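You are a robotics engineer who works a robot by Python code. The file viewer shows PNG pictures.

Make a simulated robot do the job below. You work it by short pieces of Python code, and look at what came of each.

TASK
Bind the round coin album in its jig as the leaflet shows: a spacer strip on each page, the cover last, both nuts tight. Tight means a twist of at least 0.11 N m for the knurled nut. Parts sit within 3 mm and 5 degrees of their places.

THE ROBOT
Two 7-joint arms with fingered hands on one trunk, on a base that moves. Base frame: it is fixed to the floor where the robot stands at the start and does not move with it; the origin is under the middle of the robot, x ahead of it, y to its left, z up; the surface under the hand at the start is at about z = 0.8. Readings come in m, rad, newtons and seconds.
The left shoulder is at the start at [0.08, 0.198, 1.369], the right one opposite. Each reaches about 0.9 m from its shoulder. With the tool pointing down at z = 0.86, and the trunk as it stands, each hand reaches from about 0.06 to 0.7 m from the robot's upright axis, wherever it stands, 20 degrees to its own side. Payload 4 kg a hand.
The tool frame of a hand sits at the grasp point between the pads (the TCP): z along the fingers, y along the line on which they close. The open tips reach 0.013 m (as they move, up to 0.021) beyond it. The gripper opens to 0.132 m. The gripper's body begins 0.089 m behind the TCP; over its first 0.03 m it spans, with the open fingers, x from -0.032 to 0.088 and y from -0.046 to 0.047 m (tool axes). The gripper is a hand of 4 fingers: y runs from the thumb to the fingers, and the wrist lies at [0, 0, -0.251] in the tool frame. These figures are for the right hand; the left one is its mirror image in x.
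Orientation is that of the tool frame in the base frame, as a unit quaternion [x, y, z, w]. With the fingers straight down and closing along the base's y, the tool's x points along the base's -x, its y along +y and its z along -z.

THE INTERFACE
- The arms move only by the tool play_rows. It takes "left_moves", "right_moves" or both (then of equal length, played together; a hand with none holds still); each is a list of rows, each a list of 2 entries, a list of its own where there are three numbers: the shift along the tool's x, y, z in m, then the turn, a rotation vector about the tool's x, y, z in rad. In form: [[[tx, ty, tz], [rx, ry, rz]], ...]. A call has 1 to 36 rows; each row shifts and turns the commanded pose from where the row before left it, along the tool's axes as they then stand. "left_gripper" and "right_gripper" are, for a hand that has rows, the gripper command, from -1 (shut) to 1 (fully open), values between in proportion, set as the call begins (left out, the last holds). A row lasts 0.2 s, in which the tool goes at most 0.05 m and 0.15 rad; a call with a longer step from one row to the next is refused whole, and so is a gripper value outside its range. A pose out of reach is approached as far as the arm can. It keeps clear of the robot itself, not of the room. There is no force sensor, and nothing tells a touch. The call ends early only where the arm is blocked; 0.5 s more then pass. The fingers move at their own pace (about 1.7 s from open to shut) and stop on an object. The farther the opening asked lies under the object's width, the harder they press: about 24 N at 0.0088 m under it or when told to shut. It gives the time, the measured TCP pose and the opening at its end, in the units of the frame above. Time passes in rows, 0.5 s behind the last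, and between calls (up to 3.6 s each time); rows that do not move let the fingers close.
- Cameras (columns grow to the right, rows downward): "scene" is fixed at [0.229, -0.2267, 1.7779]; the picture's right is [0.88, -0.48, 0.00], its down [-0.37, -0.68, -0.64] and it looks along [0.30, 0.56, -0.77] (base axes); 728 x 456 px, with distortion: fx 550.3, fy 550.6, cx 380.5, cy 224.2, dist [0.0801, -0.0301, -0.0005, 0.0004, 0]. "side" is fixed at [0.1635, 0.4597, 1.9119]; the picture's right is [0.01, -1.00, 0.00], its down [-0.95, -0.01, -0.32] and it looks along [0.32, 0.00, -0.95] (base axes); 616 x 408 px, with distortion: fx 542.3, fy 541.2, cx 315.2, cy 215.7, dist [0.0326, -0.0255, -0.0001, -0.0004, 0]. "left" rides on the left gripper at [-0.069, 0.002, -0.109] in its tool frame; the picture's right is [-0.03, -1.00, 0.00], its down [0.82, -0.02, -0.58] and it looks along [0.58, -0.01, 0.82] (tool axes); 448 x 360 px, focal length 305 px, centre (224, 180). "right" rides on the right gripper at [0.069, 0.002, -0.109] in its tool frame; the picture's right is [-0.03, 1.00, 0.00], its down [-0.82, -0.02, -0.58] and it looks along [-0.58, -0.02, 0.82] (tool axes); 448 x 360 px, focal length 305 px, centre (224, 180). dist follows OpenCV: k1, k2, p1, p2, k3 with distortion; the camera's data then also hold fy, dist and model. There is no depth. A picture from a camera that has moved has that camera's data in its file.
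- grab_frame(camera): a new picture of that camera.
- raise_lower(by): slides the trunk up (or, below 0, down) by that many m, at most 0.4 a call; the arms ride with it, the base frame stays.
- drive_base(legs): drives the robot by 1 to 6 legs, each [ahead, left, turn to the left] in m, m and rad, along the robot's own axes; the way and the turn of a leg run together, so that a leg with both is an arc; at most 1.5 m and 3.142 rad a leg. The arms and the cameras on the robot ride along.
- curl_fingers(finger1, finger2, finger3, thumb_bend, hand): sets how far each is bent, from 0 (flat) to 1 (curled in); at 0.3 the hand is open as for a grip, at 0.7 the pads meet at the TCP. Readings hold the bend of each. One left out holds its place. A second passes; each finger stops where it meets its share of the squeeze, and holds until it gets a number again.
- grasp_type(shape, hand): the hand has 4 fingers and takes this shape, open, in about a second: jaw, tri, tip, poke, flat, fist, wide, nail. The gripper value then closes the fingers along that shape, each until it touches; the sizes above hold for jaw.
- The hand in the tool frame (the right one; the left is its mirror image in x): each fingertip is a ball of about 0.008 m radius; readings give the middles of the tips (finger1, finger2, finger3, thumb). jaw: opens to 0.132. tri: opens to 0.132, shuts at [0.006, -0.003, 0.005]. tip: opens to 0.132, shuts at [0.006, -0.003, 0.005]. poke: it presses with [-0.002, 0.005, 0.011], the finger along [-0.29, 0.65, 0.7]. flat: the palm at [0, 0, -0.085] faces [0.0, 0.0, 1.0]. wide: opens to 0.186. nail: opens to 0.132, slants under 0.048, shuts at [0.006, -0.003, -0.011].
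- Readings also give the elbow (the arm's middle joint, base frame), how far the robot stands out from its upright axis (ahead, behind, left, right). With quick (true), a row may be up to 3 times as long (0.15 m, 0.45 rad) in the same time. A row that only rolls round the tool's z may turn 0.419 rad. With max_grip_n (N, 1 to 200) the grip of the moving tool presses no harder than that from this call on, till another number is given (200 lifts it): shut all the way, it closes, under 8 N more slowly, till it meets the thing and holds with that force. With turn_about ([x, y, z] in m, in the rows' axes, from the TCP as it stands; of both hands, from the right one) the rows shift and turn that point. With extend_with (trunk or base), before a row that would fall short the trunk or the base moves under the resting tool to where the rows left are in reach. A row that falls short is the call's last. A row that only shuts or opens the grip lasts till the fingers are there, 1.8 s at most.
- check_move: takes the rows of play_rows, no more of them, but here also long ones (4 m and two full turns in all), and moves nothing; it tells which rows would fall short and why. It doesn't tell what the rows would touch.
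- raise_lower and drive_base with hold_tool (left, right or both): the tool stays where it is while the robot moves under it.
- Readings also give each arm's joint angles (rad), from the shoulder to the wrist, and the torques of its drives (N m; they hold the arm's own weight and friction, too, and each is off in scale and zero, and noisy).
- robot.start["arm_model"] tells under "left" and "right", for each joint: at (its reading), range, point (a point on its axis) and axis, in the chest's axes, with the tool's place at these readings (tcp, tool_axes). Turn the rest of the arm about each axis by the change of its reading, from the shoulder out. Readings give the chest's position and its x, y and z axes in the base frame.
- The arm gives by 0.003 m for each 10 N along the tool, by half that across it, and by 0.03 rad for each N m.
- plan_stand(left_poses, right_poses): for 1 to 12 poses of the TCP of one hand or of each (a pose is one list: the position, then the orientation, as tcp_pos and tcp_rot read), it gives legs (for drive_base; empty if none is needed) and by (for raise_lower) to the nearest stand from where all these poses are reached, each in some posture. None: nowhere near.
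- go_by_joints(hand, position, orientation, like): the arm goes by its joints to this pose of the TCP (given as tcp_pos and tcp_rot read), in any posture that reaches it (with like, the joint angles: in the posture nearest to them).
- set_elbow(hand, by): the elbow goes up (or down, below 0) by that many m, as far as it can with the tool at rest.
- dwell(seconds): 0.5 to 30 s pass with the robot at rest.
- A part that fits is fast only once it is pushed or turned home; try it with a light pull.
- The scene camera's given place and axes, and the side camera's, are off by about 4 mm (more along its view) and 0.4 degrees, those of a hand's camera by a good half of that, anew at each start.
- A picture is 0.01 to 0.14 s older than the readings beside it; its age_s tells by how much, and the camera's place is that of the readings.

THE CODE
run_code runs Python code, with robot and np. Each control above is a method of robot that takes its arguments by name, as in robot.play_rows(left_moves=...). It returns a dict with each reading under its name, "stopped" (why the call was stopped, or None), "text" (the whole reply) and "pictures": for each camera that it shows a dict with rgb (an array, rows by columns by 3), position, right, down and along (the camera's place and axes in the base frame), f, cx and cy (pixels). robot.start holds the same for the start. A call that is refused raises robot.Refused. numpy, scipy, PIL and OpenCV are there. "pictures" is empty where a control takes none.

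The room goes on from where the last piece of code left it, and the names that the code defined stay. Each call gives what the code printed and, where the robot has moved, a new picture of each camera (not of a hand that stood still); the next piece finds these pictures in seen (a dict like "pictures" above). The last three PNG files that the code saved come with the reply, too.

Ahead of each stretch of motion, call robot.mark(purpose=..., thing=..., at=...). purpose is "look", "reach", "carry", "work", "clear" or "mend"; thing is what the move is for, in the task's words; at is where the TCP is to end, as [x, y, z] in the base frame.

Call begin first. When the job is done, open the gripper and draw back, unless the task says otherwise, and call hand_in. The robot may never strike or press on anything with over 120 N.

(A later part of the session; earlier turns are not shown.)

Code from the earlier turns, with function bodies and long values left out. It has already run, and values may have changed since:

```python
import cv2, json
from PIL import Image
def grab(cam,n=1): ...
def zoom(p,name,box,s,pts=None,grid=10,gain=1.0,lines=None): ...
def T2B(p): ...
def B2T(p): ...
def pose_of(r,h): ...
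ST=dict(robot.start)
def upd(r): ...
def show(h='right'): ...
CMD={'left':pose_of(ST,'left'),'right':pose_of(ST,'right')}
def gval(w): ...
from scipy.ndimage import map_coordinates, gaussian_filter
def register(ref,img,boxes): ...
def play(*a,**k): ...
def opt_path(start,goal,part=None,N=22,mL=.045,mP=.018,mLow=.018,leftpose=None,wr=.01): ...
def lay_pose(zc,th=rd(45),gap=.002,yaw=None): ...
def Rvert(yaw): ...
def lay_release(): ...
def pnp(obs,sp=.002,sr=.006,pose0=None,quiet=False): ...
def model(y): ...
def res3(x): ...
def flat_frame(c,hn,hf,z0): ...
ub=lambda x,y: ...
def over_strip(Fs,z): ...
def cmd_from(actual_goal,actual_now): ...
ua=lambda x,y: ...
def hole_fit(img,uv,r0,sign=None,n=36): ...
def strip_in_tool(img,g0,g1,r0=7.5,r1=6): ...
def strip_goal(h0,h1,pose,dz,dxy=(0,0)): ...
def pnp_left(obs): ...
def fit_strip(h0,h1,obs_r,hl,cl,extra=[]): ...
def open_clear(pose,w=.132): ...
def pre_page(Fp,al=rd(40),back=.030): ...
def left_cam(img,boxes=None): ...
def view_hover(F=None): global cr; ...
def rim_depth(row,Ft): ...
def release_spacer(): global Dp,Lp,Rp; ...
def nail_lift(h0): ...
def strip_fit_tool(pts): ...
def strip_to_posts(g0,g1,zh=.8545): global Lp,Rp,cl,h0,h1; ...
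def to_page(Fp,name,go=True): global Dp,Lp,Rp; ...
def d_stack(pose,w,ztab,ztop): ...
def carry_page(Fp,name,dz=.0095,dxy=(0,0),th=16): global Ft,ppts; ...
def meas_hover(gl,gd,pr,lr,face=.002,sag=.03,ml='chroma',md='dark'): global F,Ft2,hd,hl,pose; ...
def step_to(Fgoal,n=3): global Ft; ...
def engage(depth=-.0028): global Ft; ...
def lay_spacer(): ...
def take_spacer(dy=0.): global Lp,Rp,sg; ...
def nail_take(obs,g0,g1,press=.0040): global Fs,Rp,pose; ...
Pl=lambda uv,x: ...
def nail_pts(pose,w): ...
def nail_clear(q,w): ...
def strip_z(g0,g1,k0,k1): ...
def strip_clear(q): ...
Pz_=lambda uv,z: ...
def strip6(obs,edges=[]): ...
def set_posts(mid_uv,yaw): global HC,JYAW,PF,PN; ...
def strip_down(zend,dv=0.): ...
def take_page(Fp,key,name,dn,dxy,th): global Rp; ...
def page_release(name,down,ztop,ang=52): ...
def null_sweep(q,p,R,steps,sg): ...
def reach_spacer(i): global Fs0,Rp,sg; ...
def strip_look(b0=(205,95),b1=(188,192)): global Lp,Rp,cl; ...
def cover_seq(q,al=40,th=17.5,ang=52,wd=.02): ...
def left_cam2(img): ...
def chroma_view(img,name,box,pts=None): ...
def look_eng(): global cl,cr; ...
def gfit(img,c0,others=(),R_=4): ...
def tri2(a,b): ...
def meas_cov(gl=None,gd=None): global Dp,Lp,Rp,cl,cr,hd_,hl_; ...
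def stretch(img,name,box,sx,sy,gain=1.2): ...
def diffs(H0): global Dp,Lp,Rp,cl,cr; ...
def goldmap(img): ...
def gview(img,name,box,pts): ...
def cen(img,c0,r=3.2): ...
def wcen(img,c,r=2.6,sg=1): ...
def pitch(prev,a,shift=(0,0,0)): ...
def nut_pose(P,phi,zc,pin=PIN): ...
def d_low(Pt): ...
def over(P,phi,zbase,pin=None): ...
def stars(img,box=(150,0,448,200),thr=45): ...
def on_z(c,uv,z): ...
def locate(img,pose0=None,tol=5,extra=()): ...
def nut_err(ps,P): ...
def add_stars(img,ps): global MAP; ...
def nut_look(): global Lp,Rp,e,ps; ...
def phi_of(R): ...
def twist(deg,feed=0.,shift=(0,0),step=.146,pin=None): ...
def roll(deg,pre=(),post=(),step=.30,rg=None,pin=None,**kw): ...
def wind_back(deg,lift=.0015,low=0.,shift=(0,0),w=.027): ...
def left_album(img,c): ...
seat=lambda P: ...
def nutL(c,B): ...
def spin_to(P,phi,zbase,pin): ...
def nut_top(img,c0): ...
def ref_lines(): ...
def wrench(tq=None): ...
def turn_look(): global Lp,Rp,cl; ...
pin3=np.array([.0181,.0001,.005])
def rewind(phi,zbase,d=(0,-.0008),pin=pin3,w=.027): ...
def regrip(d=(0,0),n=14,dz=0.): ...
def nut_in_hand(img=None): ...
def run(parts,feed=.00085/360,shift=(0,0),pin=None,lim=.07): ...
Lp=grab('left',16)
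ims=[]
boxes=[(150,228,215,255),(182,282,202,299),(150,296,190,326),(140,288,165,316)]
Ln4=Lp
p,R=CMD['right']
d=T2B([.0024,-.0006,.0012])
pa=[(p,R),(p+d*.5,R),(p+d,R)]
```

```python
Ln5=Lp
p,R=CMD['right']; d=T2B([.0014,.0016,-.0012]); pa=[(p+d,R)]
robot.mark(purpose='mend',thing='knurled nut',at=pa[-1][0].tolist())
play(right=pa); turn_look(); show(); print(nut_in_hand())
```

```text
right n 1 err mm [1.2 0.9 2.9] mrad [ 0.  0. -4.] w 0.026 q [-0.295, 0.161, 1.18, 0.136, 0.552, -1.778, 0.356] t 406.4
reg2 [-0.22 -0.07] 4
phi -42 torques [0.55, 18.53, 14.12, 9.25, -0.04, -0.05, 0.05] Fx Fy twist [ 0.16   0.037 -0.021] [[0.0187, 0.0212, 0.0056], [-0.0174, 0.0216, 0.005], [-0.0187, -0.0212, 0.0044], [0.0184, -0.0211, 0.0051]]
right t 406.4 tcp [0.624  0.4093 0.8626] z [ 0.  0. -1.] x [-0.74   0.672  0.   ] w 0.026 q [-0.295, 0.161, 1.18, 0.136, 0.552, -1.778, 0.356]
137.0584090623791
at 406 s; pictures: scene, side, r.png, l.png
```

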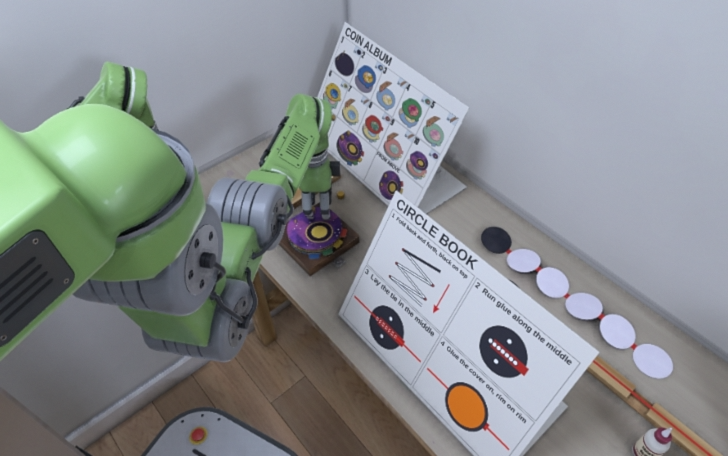

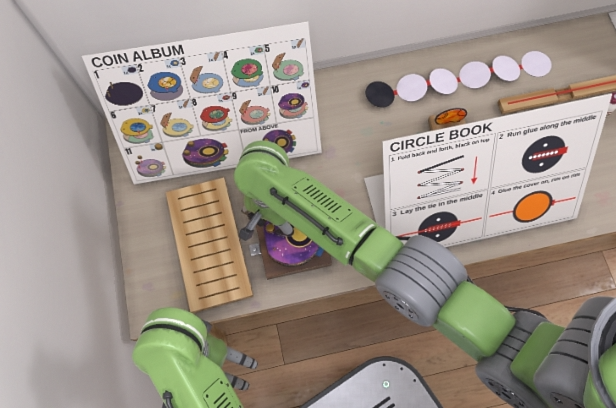

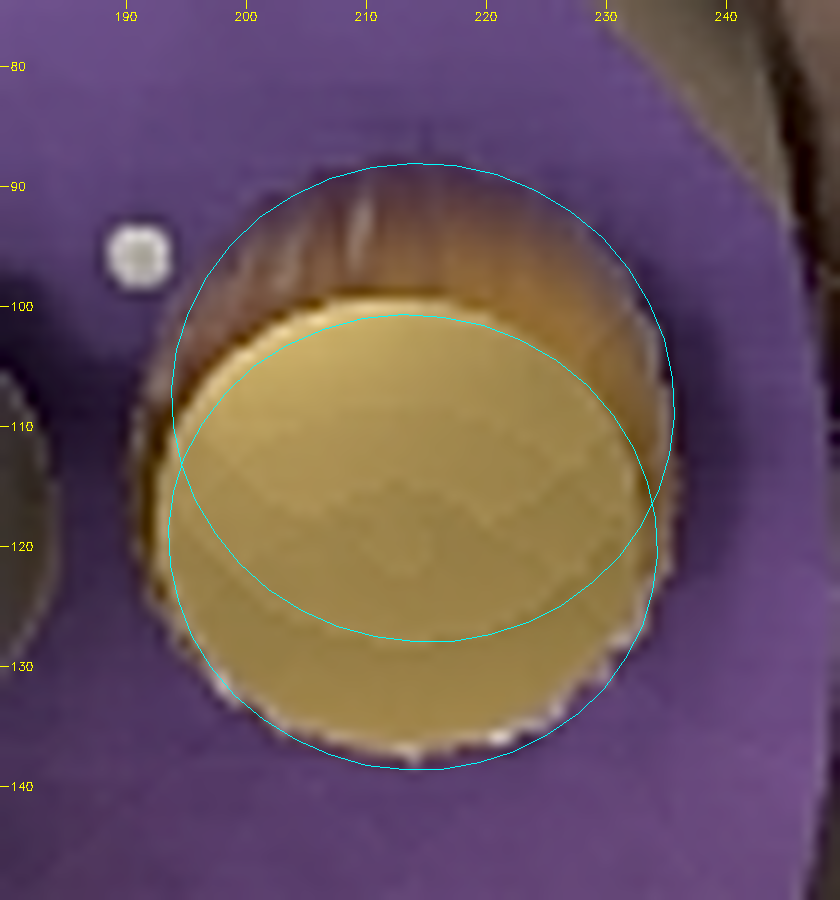

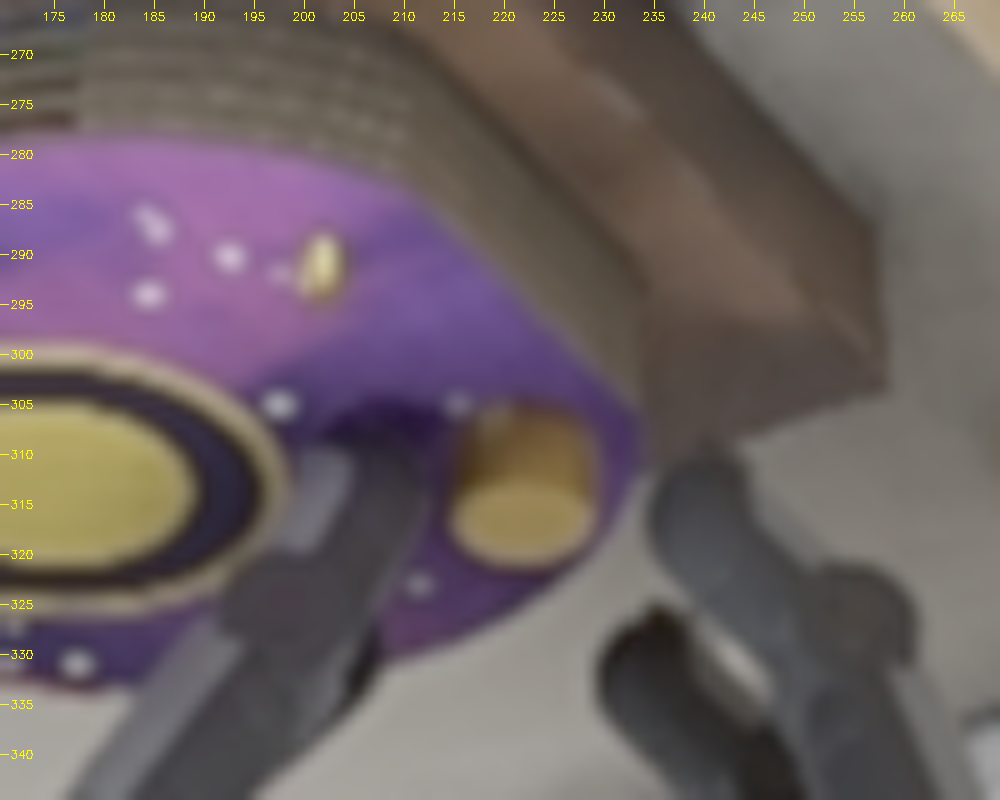

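```python
regrip(d=(-.0003,-.0004),n=14,dz=-.0005); Rp=grab('right',6); print(nut_in_hand(),ST['right_fingertips'],np.round(wrench(),3))
zoom(Rp,'r0.png',(180,75,250,150),12,grid=10,gain=1.4,lines=ref_lines())
if abs(nut_in_hand()-138.3)<2.5:
    run([42,42],pin=np.array([.0182,-.0007,.005]))
print(np.round(register(Ln5,Lp,boxes),2))
```

```text
right n 3 err mm [0.9 0.4 2.9] mrad [ 0.  0. -4.] w 0.0078 q [-0.295, 0.155, 1.185, 0.138, 0.552, -1.777, 0.354] t 407.9
137.88029943607918 [[0.0185, 0.014, 0.0044], [-0.0181, 0.0051, 0.0028], [-0.0177, -0.0047, 0.0038], [0.0177, -0.0138, 0.0049]] [-0.288  0.226  0.106]
right n 6 err mm [-0.5  1.5  3. ] mrad [-0. -6. -4.] w 0.0053 q [-0.3, 0.087, 1.314, 0.042, 0.529, -1.731, 1.073] t 409.9
phi -84 Fx Fy twist [ 0.247 -0.784 -0.036] far edge 138.4
right n 6 err mm [1.7 1.4 3. ] mrad [-2. -1. -3.] w 0.0053 q [-0.321, 0.047, 1.368, 0.023, 0.525, -1.723, 1.822] t 411.5
phi -126 Fx Fy twist [-0.128 -0.137  0.042] far edge 138.1
reg2 [-0.22 -0.07] 4
phi -126 torques [-0.76, 17.49, 14.39, 9.48, -0.05, -0.06, 0.11] Fx Fy twist [-0.128 -0.137  0.042] [[0.0177, 0.0112, 0.0046], [-0.0182, 0.0032, 0.0046], [-0.0182, -0.0045, 0.0042], [0.0187, -0.011, 0.0043]]
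[[-0.1   0.02  0.06]
 [ 0.59 -0.02  0.64]
 [-0.04 -0.2   0.44]
 [ 0.04 -0.25  0.16]]
at 412 s; pictures: scene, right, side, r0.png, r.png, l.png
```

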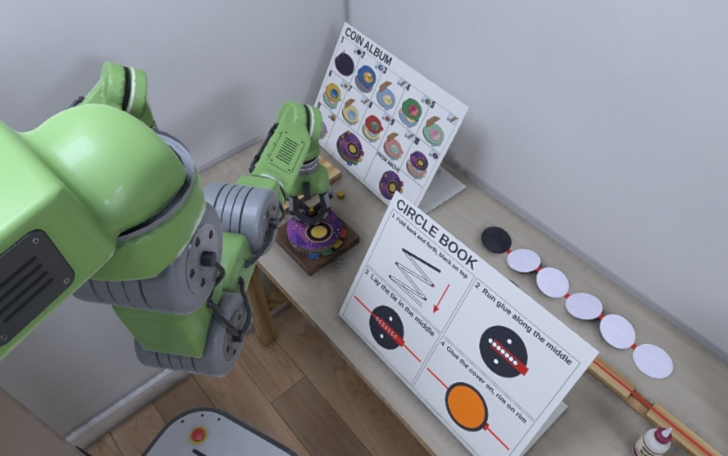

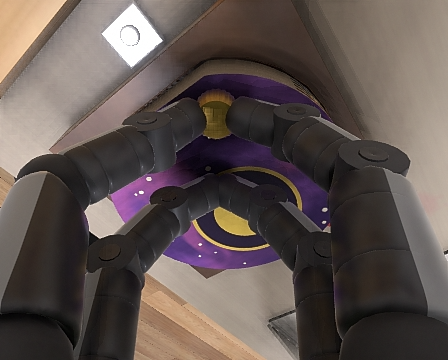

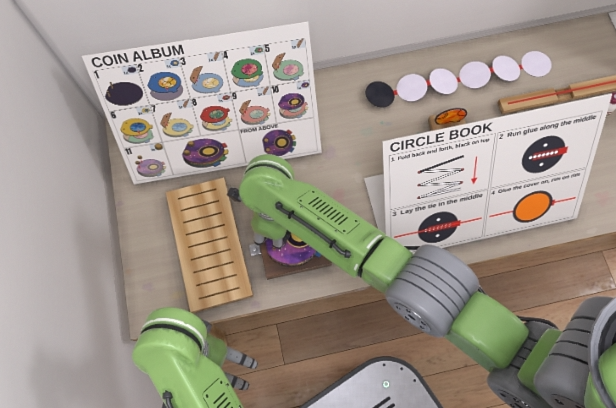

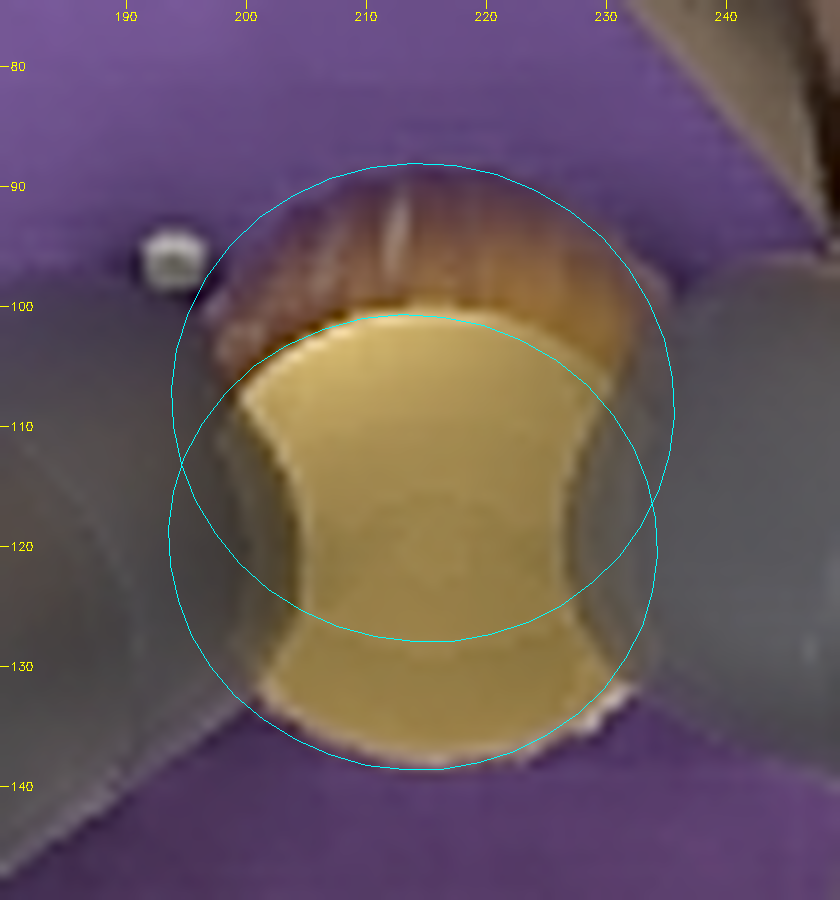

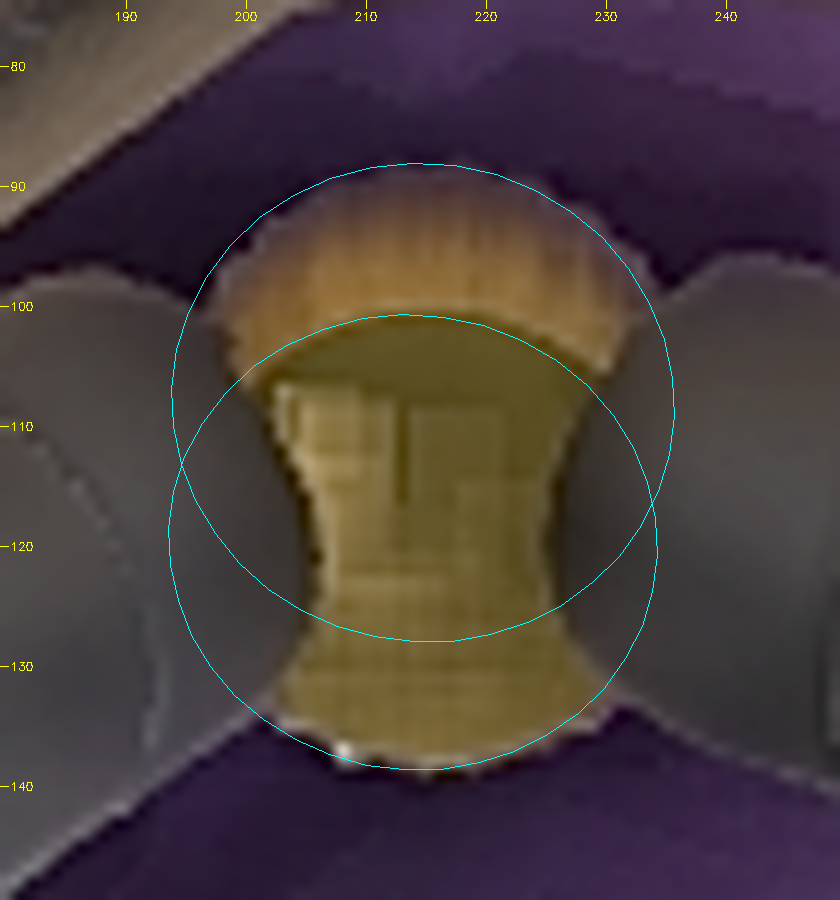

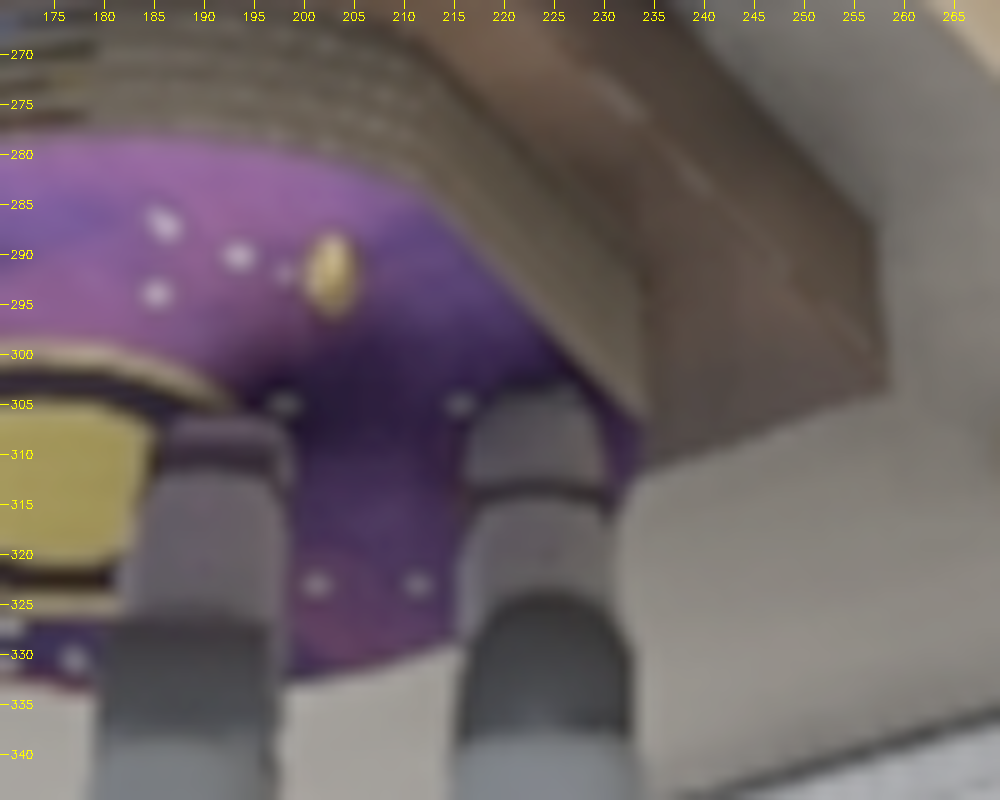

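```python
pa_,Ra_=pose_of(ST,'right'); nutA=pa_+Ra_@np.array([.018,-.0002,.005]); pc,Rc=CMD['right']; nutC=pc+Rc@pin3
print(B2T(nutA),B2T(nutC))
d=B2T(nutA-nutC)[:2]-np.array([.0006,.0012]); print(d)
rewind(123,.8455,d=tuple(d)); show(); print(nut_in_hand()); print(np.round(register(Ln5,Lp,boxes),2))
```

```text
[0.6105 0.4206 0.857 ] [0.609  0.4192 0.854 ]
[0.0009 0.0003]
every row is in reach
right n 19 err mm [0.  0.7 2.4] mrad [-5.  3. -1.] w 0.0265 q [-0.365, 0.162, 0.922, 0.534, 0.653, -1.986, -2.356] t 416.6
reg2 [-0.15  0.07] 2
phi 123 torques [-0.46, 18.46, 14.0, 9.76, -0.07, -0.07, 0.01] Fx Fy twist [-0.039 -0.089 -0.058] [[0.018, 0.0211, 0.0044], [-0.019, 0.0201, 0.0048], [-0.0186, -0.0209, 0.0051], [0.0177, -0.0222, 0.0056]]
right t 416.6 tcp [0.6001 0.4352 0.8625] z [-0.003 -0.005 -1.   ] x [ 0.544 -0.839  0.002] w 0.0265 q [-0.365, 0.162, 0.922, 0.534, 0.653, -1.986, -2.356]
139.12755623584607
[[-0.02  0.02  0.06]
 [ 0.85 -0.09  0.53]
 [ 0.27 -0.3   0.21]
 [ 0.29 -0.32  0.15]]
at 417 s; pictures: scene, right, side, r.png, l.png
```

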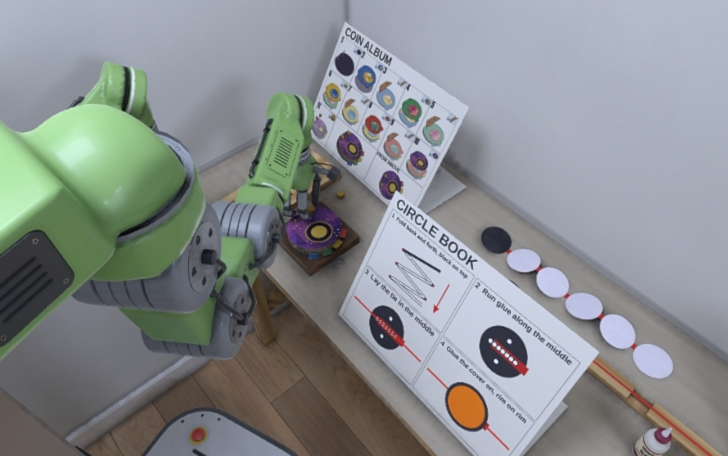

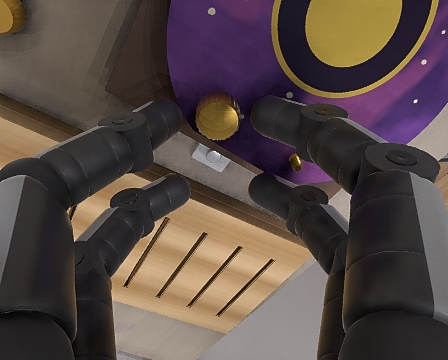

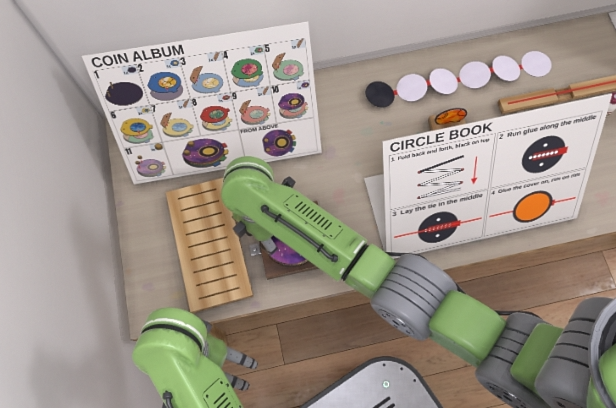

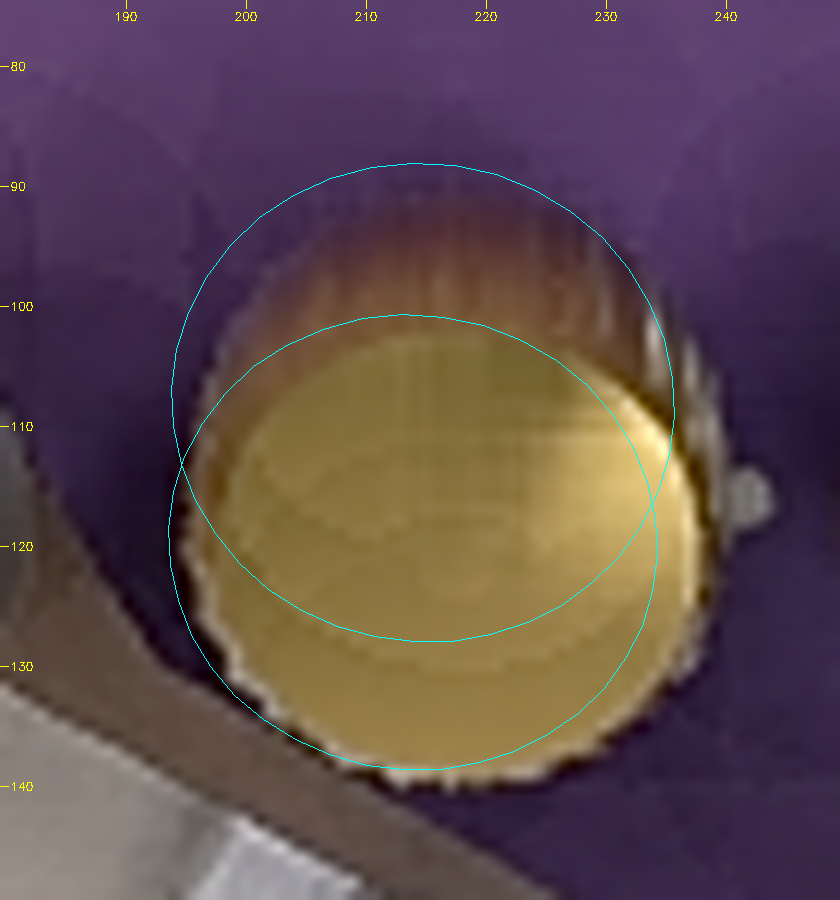

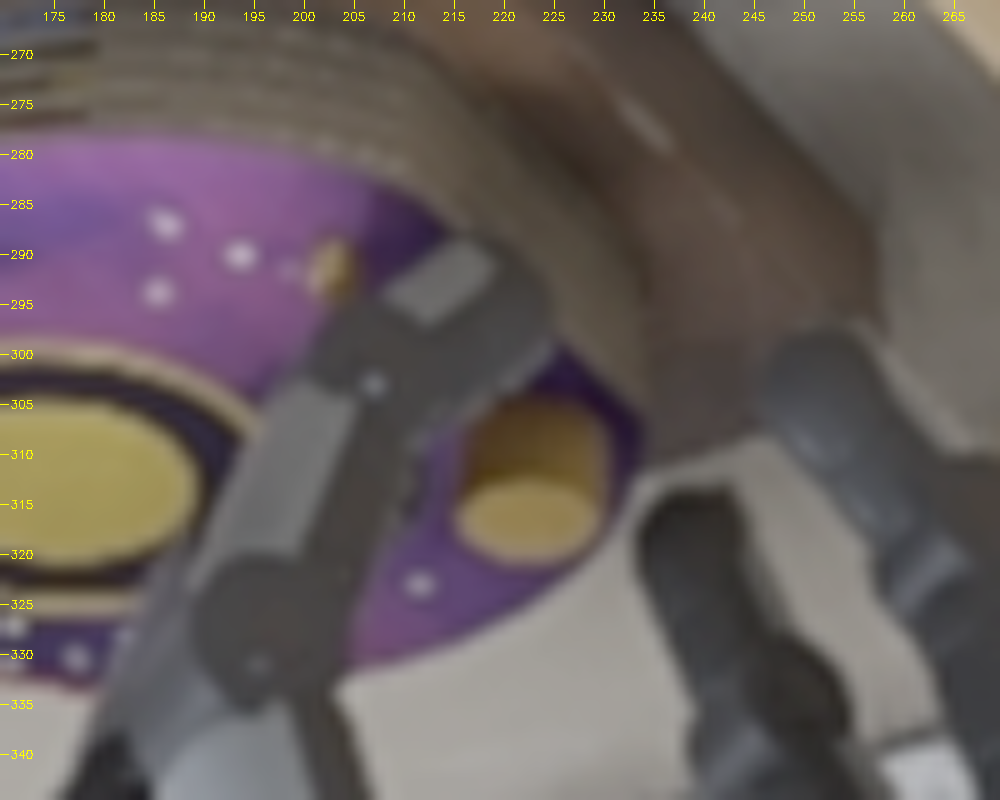

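```python
Ln6=Lp
regrip(d=(-.0008,.0005),n=14,dz=-.0004); Rp=grab('right',6); print(nut_in_hand(),ST['right_fingertips'],np.round(wrench(),3))
def run(parts,feed=.00085/360,shift=(0,0),pin=None,lim=.09):
    for i,d in enumerate(parts):
        play(right=twist(d,d*feed,shift=shift if i==0 else (0,0),pin=pin3 if pin is None else pin)); x=wrench(); fe=nut_in_hand(grab('right',4))
        L=grab('left',6); o=register(Ln6,L,[(150,228,215,255),(140,288,165,316),(180,282,198,298)]); al=o[1:,:2]-o[0,:2]
        print('phi',round(phi_of(CMD['right'][1])),'Fx Fy twist',np.round(x,3),'far edge %.1f'%fe,'album',np.round(al.ravel(),2),np.round(o[1:,2],2),'tips',ST['right_fingertips'][0],ST['right_fingertips'][3])
        if x[2]>lim or np.hypot(x[0],x[1])>4 or abs(fe-138.3)>3 or np.abs(al[0]).max()>1.2: print('stop to look'); break
    turn_look()
if abs(nut_in_hand()-138.3)<2.5:
    run([42]*6,pin=np.array([.018,-.0003,.005]))
```

```text
right n 3 err mm [0.7 1.6 2.4] mrad [-3.  2. -3.] w 0.0098 q [-0.367, 0.161, 0.923, 0.536, 0.653, -1.986, -2.353] t 417.6
137.00084274584685 [[0.0184, 0.0163, 0.0062], [-0.0187, 0.0087, 0.0062], [-0.0184, -0.0098, 0.0051], [0.0181, -0.0166, 0.0059]] [ 0.068  0.443 -0.048]
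right n 6 err mm [-0.4  1.2  3.7] mrad [-1.  2. -4.] w 0.0086 q [-0.354, 0.216, 0.948, 0.408, 0.62, -1.915, -1.667] t 419.3
phi 81 Fx Fy twist [0.871 1.53  0.042] far edge 136.7 album [ 0.39  0.29 -0.05 -0.01] [0.15 0.22] tips [0.0183, 0.0142, 0.0045] [0.0186, -0.0138, 0.0052]
right n 6 err mm [1.2 1.2 2.6] mrad [ 0.  0. -5.] w 0.0086 q [-0.332, 0.243, 0.99, 0.298, 0.59, -1.852, -0.988] t 421.1
phi 39 Fx Fy twist [-0.518  0.647  0.078] far edge 136.8 album [ 0.94  0.37  0.19 -0.06] [0.17 0.24] tips [0.0183, 0.0142, 0.0045] [0.0186, -0.0138, 0.0052]
right n 6 err mm [0.7 1.2 2.8] mrad [-2.  2. -2.] w 0.0086 q [-0.307, 0.223, 1.072, 0.199, 0.565, -1.808, -0.302] t 422.7
phi -3 Fx Fy twist [1.288 0.236 0.146] far edge 137.0 album [ 0.94  0.25  0.65 -0.07] [0.14 0.27] tips [0.0183, 0.0142, 0.0045] [0.0186, -0.0138, 0.0052]
stop to look
reg2 [ 0.03 -0.14] 4
phi -3 torques [0.42, 19.99, 15.23, 9.68, 0.19, -0.02, 0.22] Fx Fy twist [1.288 0.236 0.146] [[0.0183, 0.0142, 0.0045], [-0.0176, 0.0048, 0.0041], [-0.0173, -0.0043, 0.0034], [0.0186, -0.0138, 0.0052]]
at 423 s; pictures: scene, right, side, r.png, l.png
```

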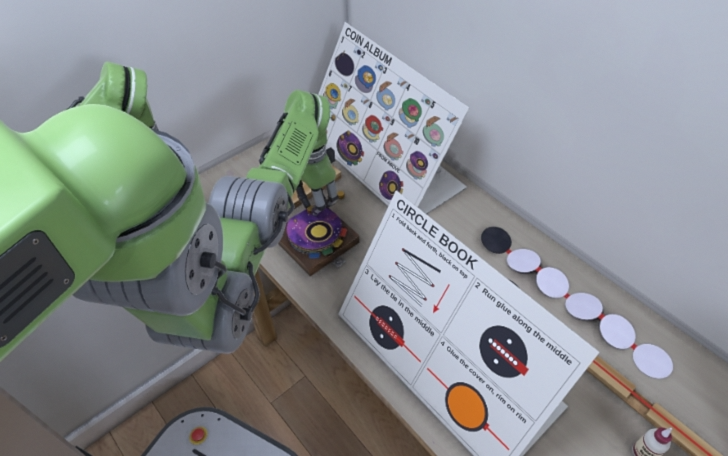

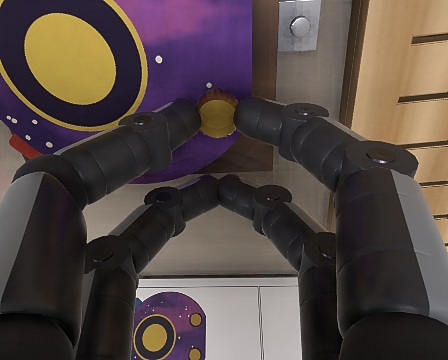

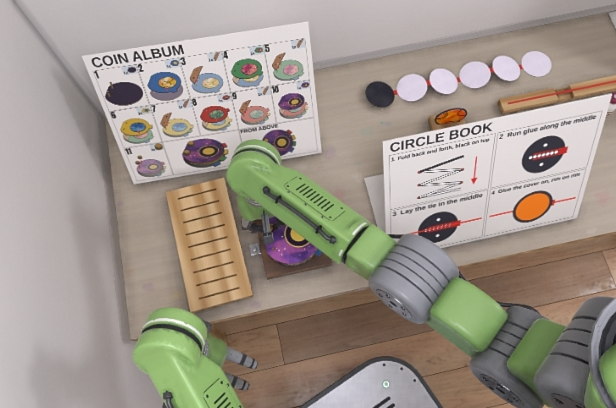

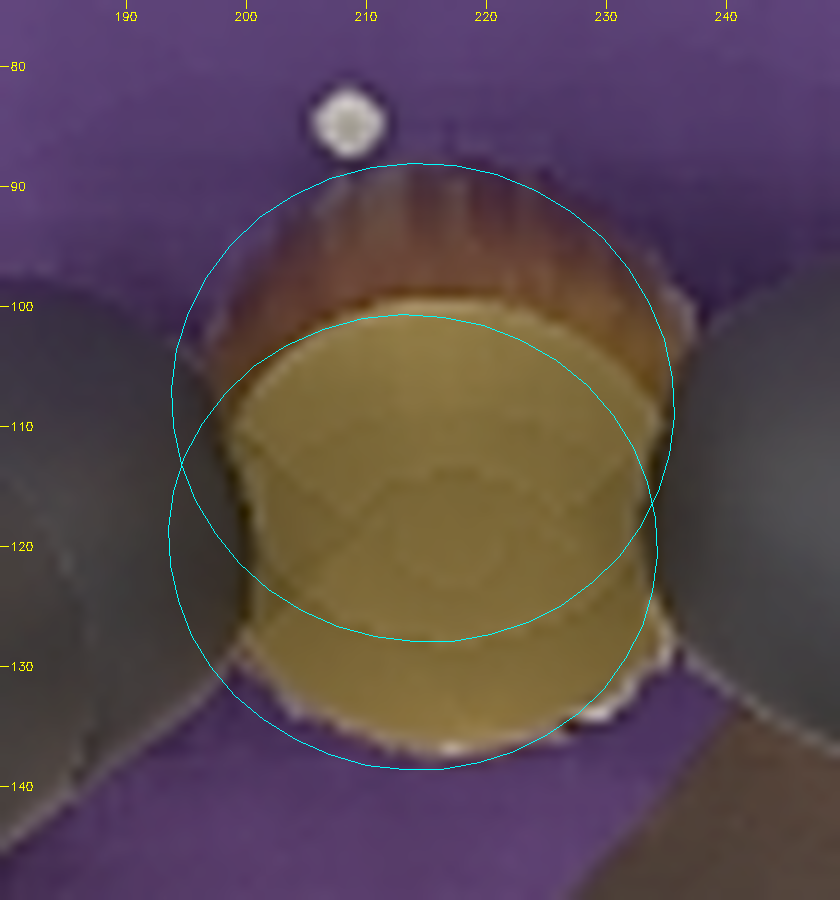

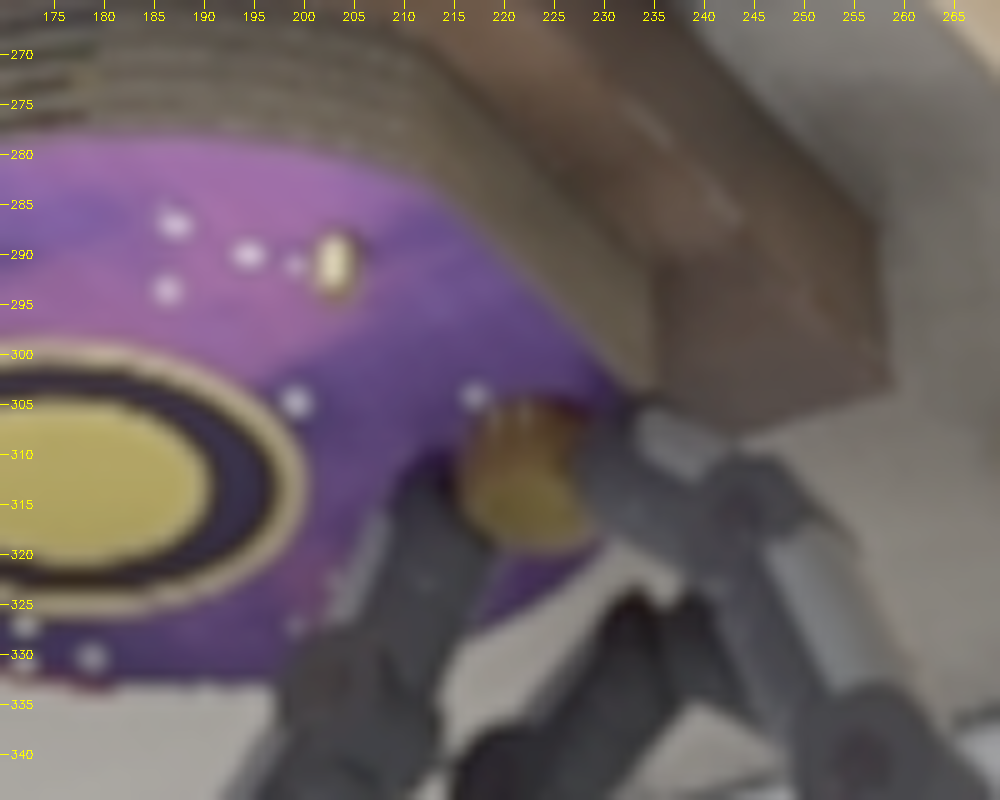

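```python
def twist_avg(n=5):
    xs=[wrench()]
    for i in range(n):
        upd(robot.dwell(seconds=.5)); xs.append(wrench())
    xs=np.array(xs); print('twist',np.round(xs[:,2],3),'mean',np.round(xs.mean(0),3),'q7',ST['right_joint angles'][6]); return xs.mean(0)
twist_avg(4)
Rp=grab('right',8); zoom(Rp,'r.png',(0,0,448,200),3,grid=50,gain=1.5)
```

```text
twist [ 0.146  0.027  0.091 -0.045  0.01 ] mean [0.559 0.561 0.046] q7 -0.302
at 425 s; pictures: scene, side, r.png
```

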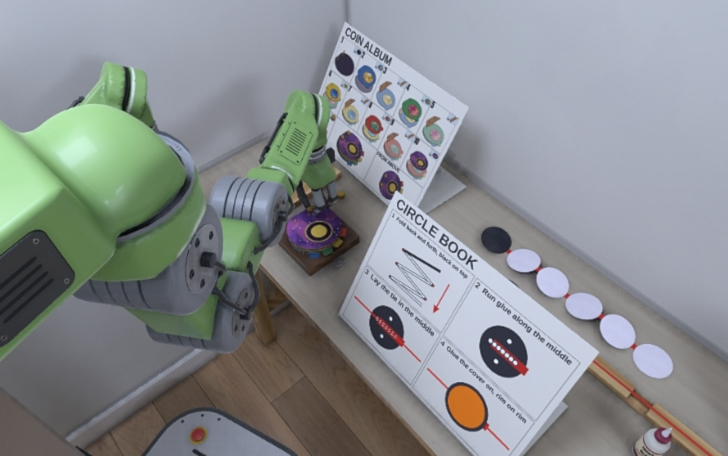

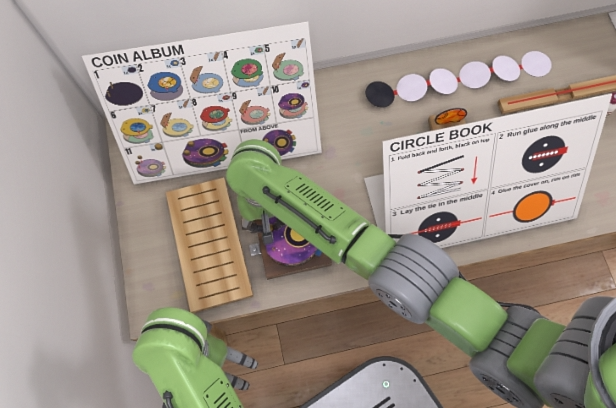

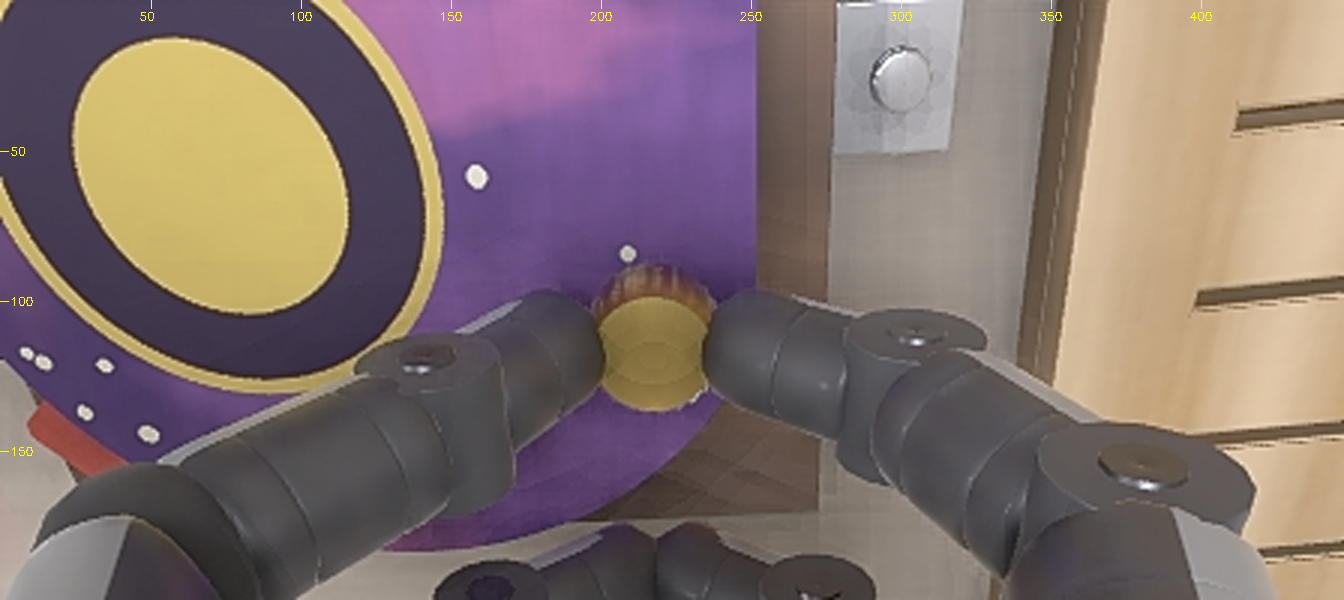

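```python
Ln7=Lp
def firm(deg,feed,pin,n=200,avg=2,shift=(0,0)):
    pa=twist(deg,feed,pin=pin,step=.11,shift=shift); robot.mark(purpose='work',thing='knurled nut',at=pa[-1][0].tolist())
    play(right=pa,rg=-1,max_grip_n=n); twist_avg(avg); turn_look(); print('far edge',round(nut_in_hand(),1))
    o=register(Ln7,Lp,[(150,228,215,255),(140,288,165,316),(180,282,198,298)]); print('album',np.round(o[1:,:2]-o[0,:2],2).ravel(),np.round(o[1:,2],2))
firm(30,.0004,np.array([.018,.0002,.005]))
```

```text
right n 5 err mm [1.1 1.9 2.7] mrad [-3.  3. -0.] w 0.0092 q [-0.297, 0.188, 1.154, 0.131, 0.553, -1.778, 0.197] t 426.2
twist [0.075 0.038 0.081] mean [0.066 0.86  0.065] q7 0.195
reg2 [ 0.01 -0.14] 4
phi -33 torques [0.32, 20.12, 15.14, 10.72, 0.07, 0.23, 0.17] Fx Fy twist [0.19  1.065 0.081] [[0.0183, 0.0142, 0.0045], [-0.0176, 0.0048, 0.0041], [-0.0178, -0.0049, 0.0035], [0.0176, -0.0127, 0.0047]]
far edge 137.0
album [0.16 0.11 0.07 0.06] [0.1  0.09]
at 427 s; pictures: scene, right, side, r.png, l.png
```

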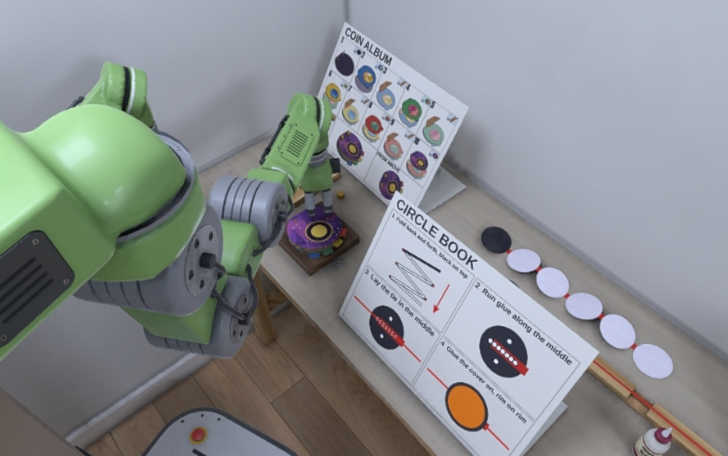

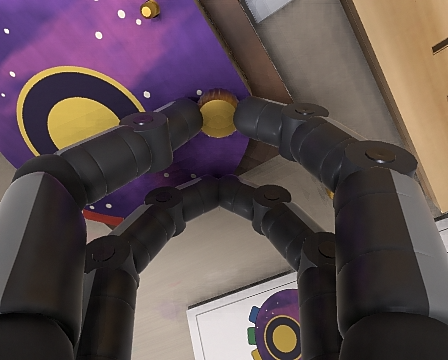

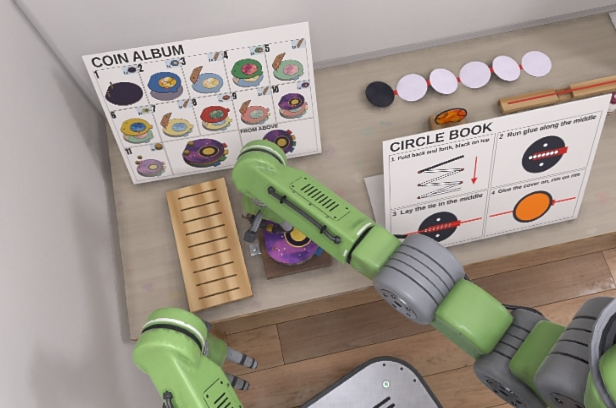

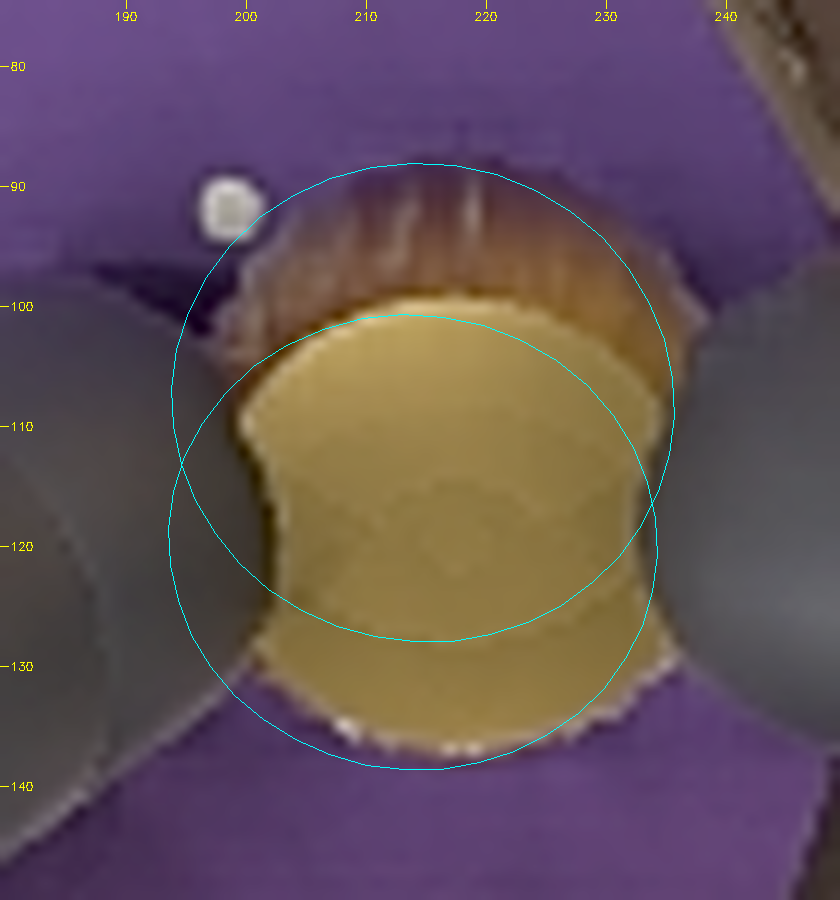

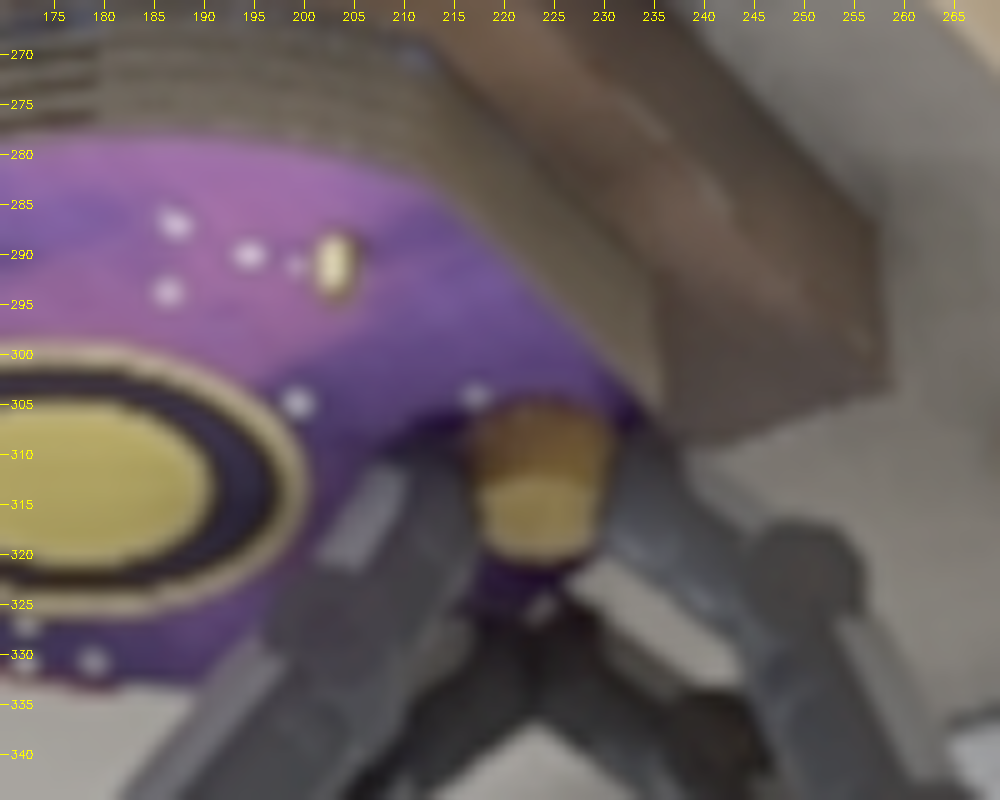

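```python
Rk1=grab('right',40)
def hpz(img,name,box=(190,80,245,145),s=14):
    a=np.log(img['avg'].mean(2)+10); h=a-gaussian_filter(a,(0,1.5)); h=gaussian_filter(h,(1.0,0))
    c=np.clip(128+h[box[1]:box[3],box[0]:box[2]]*1500,0,255).astype(np.uint8)
    c=cv2.resize(c,None,fx=s,fy=s,interpolation=cv2.INTER_CUBIC); Image.fromarray(c).save(name); return c
hpz(Rk1,'h.png'); zoom(Rk1,'r.png',(190,80,245,145),14,grid=5,gain=1.3)
```

```text
at 427 s; pictures: h.png, r.png
```

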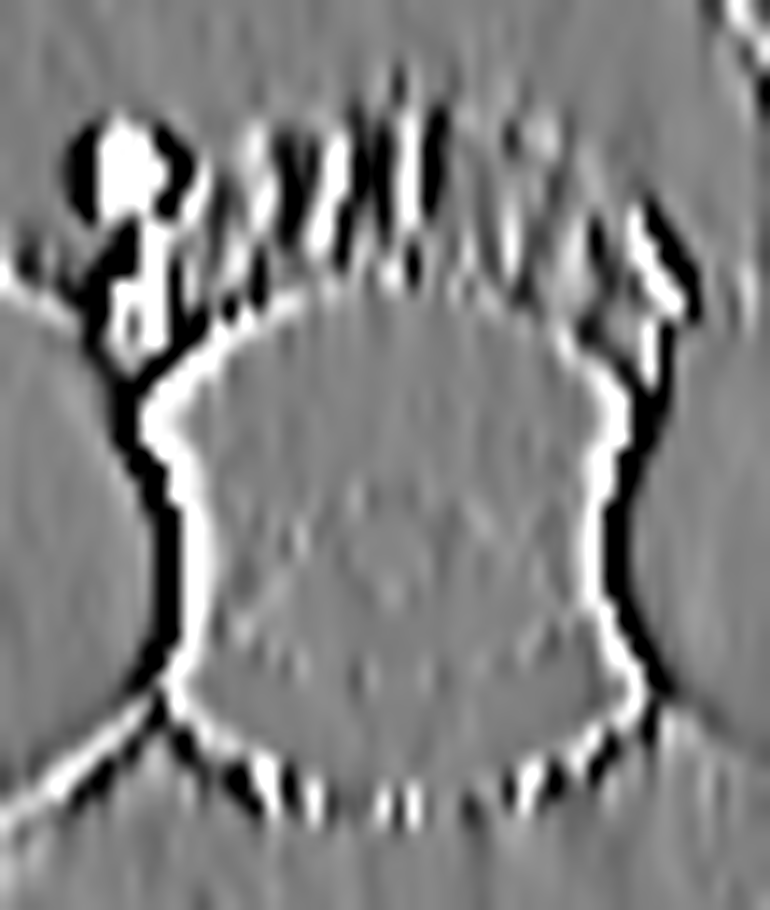

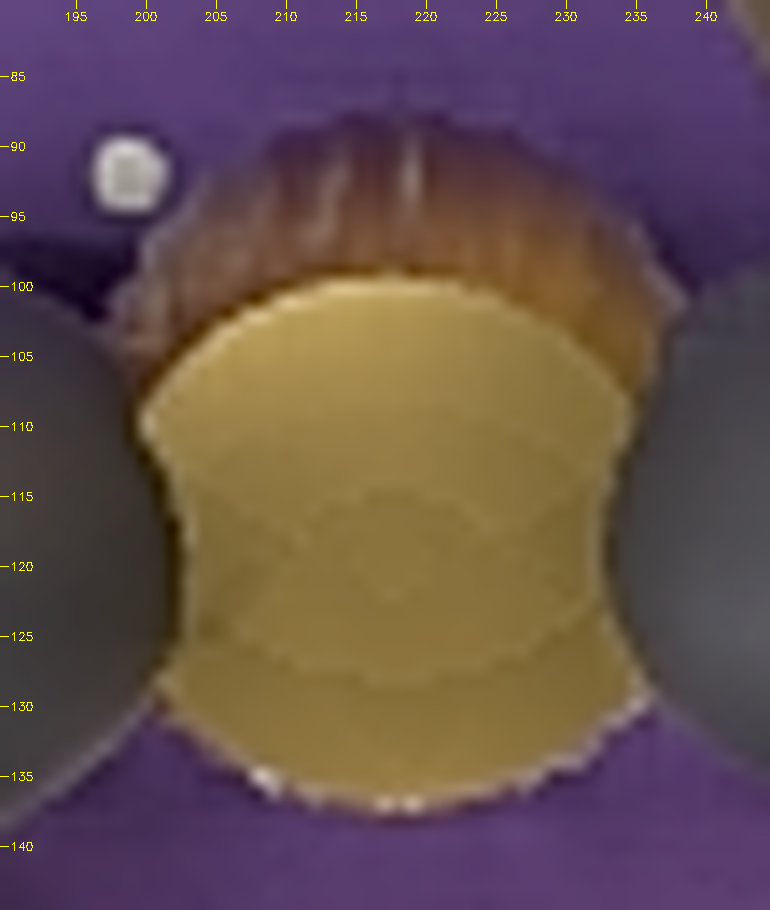

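```python
firm(7.5,.0001,np.array([.018,.0004,.005]),avg=3)
Rk2=grab('right',40)
a=hpz(Rk1,'h.png',box=(190,82,245,108),s=16); b=hpz(Rk2,'h.png',box=(190,82,245,108),s=16)
def zz(img):
    zoom(img,'t.png',(190,82,245,108),16,grid=5,gain=1.3); return np.array(Image.open('t.png'))
Image.fromarray(np.vstack([zz(Rk1),zz(Rk2),np.dstack([a]*3),np.dstack([b]*3)])).save('h.png')
```

```text
right n 2 err mm [ 1.6 -0.2  2.9] mrad [ 3.  1. -2.] w 0.0092 q [-0.295, 0.171, 1.18, 0.117, 0.548, -1.768, 0.323] t 428.1
twist [ 0.133  0.037 -0.015  0.062] mean [-0.026  1.719  0.054] q7 0.323
reg2 [ 0.05 -0.12] 4
phi -40 torques [0.2, 20.12, 15.45, 11.19, 0.04, 0.32, 0.16] Fx Fy twist [0.088 1.562 0.062] [[0.0183, 0.0142, 0.0045], [-0.0176, 0.0048, 0.0041], [-0.0178, -0.0049, 0.0035], [0.0176, -0.0127, 0.0047]]
far edge 137.0
album [0.19 0.17 0.18 0.09] [0.13 0.14]
at 430 s; pictures: scene, right, side, l.png, t.png, h.png
```

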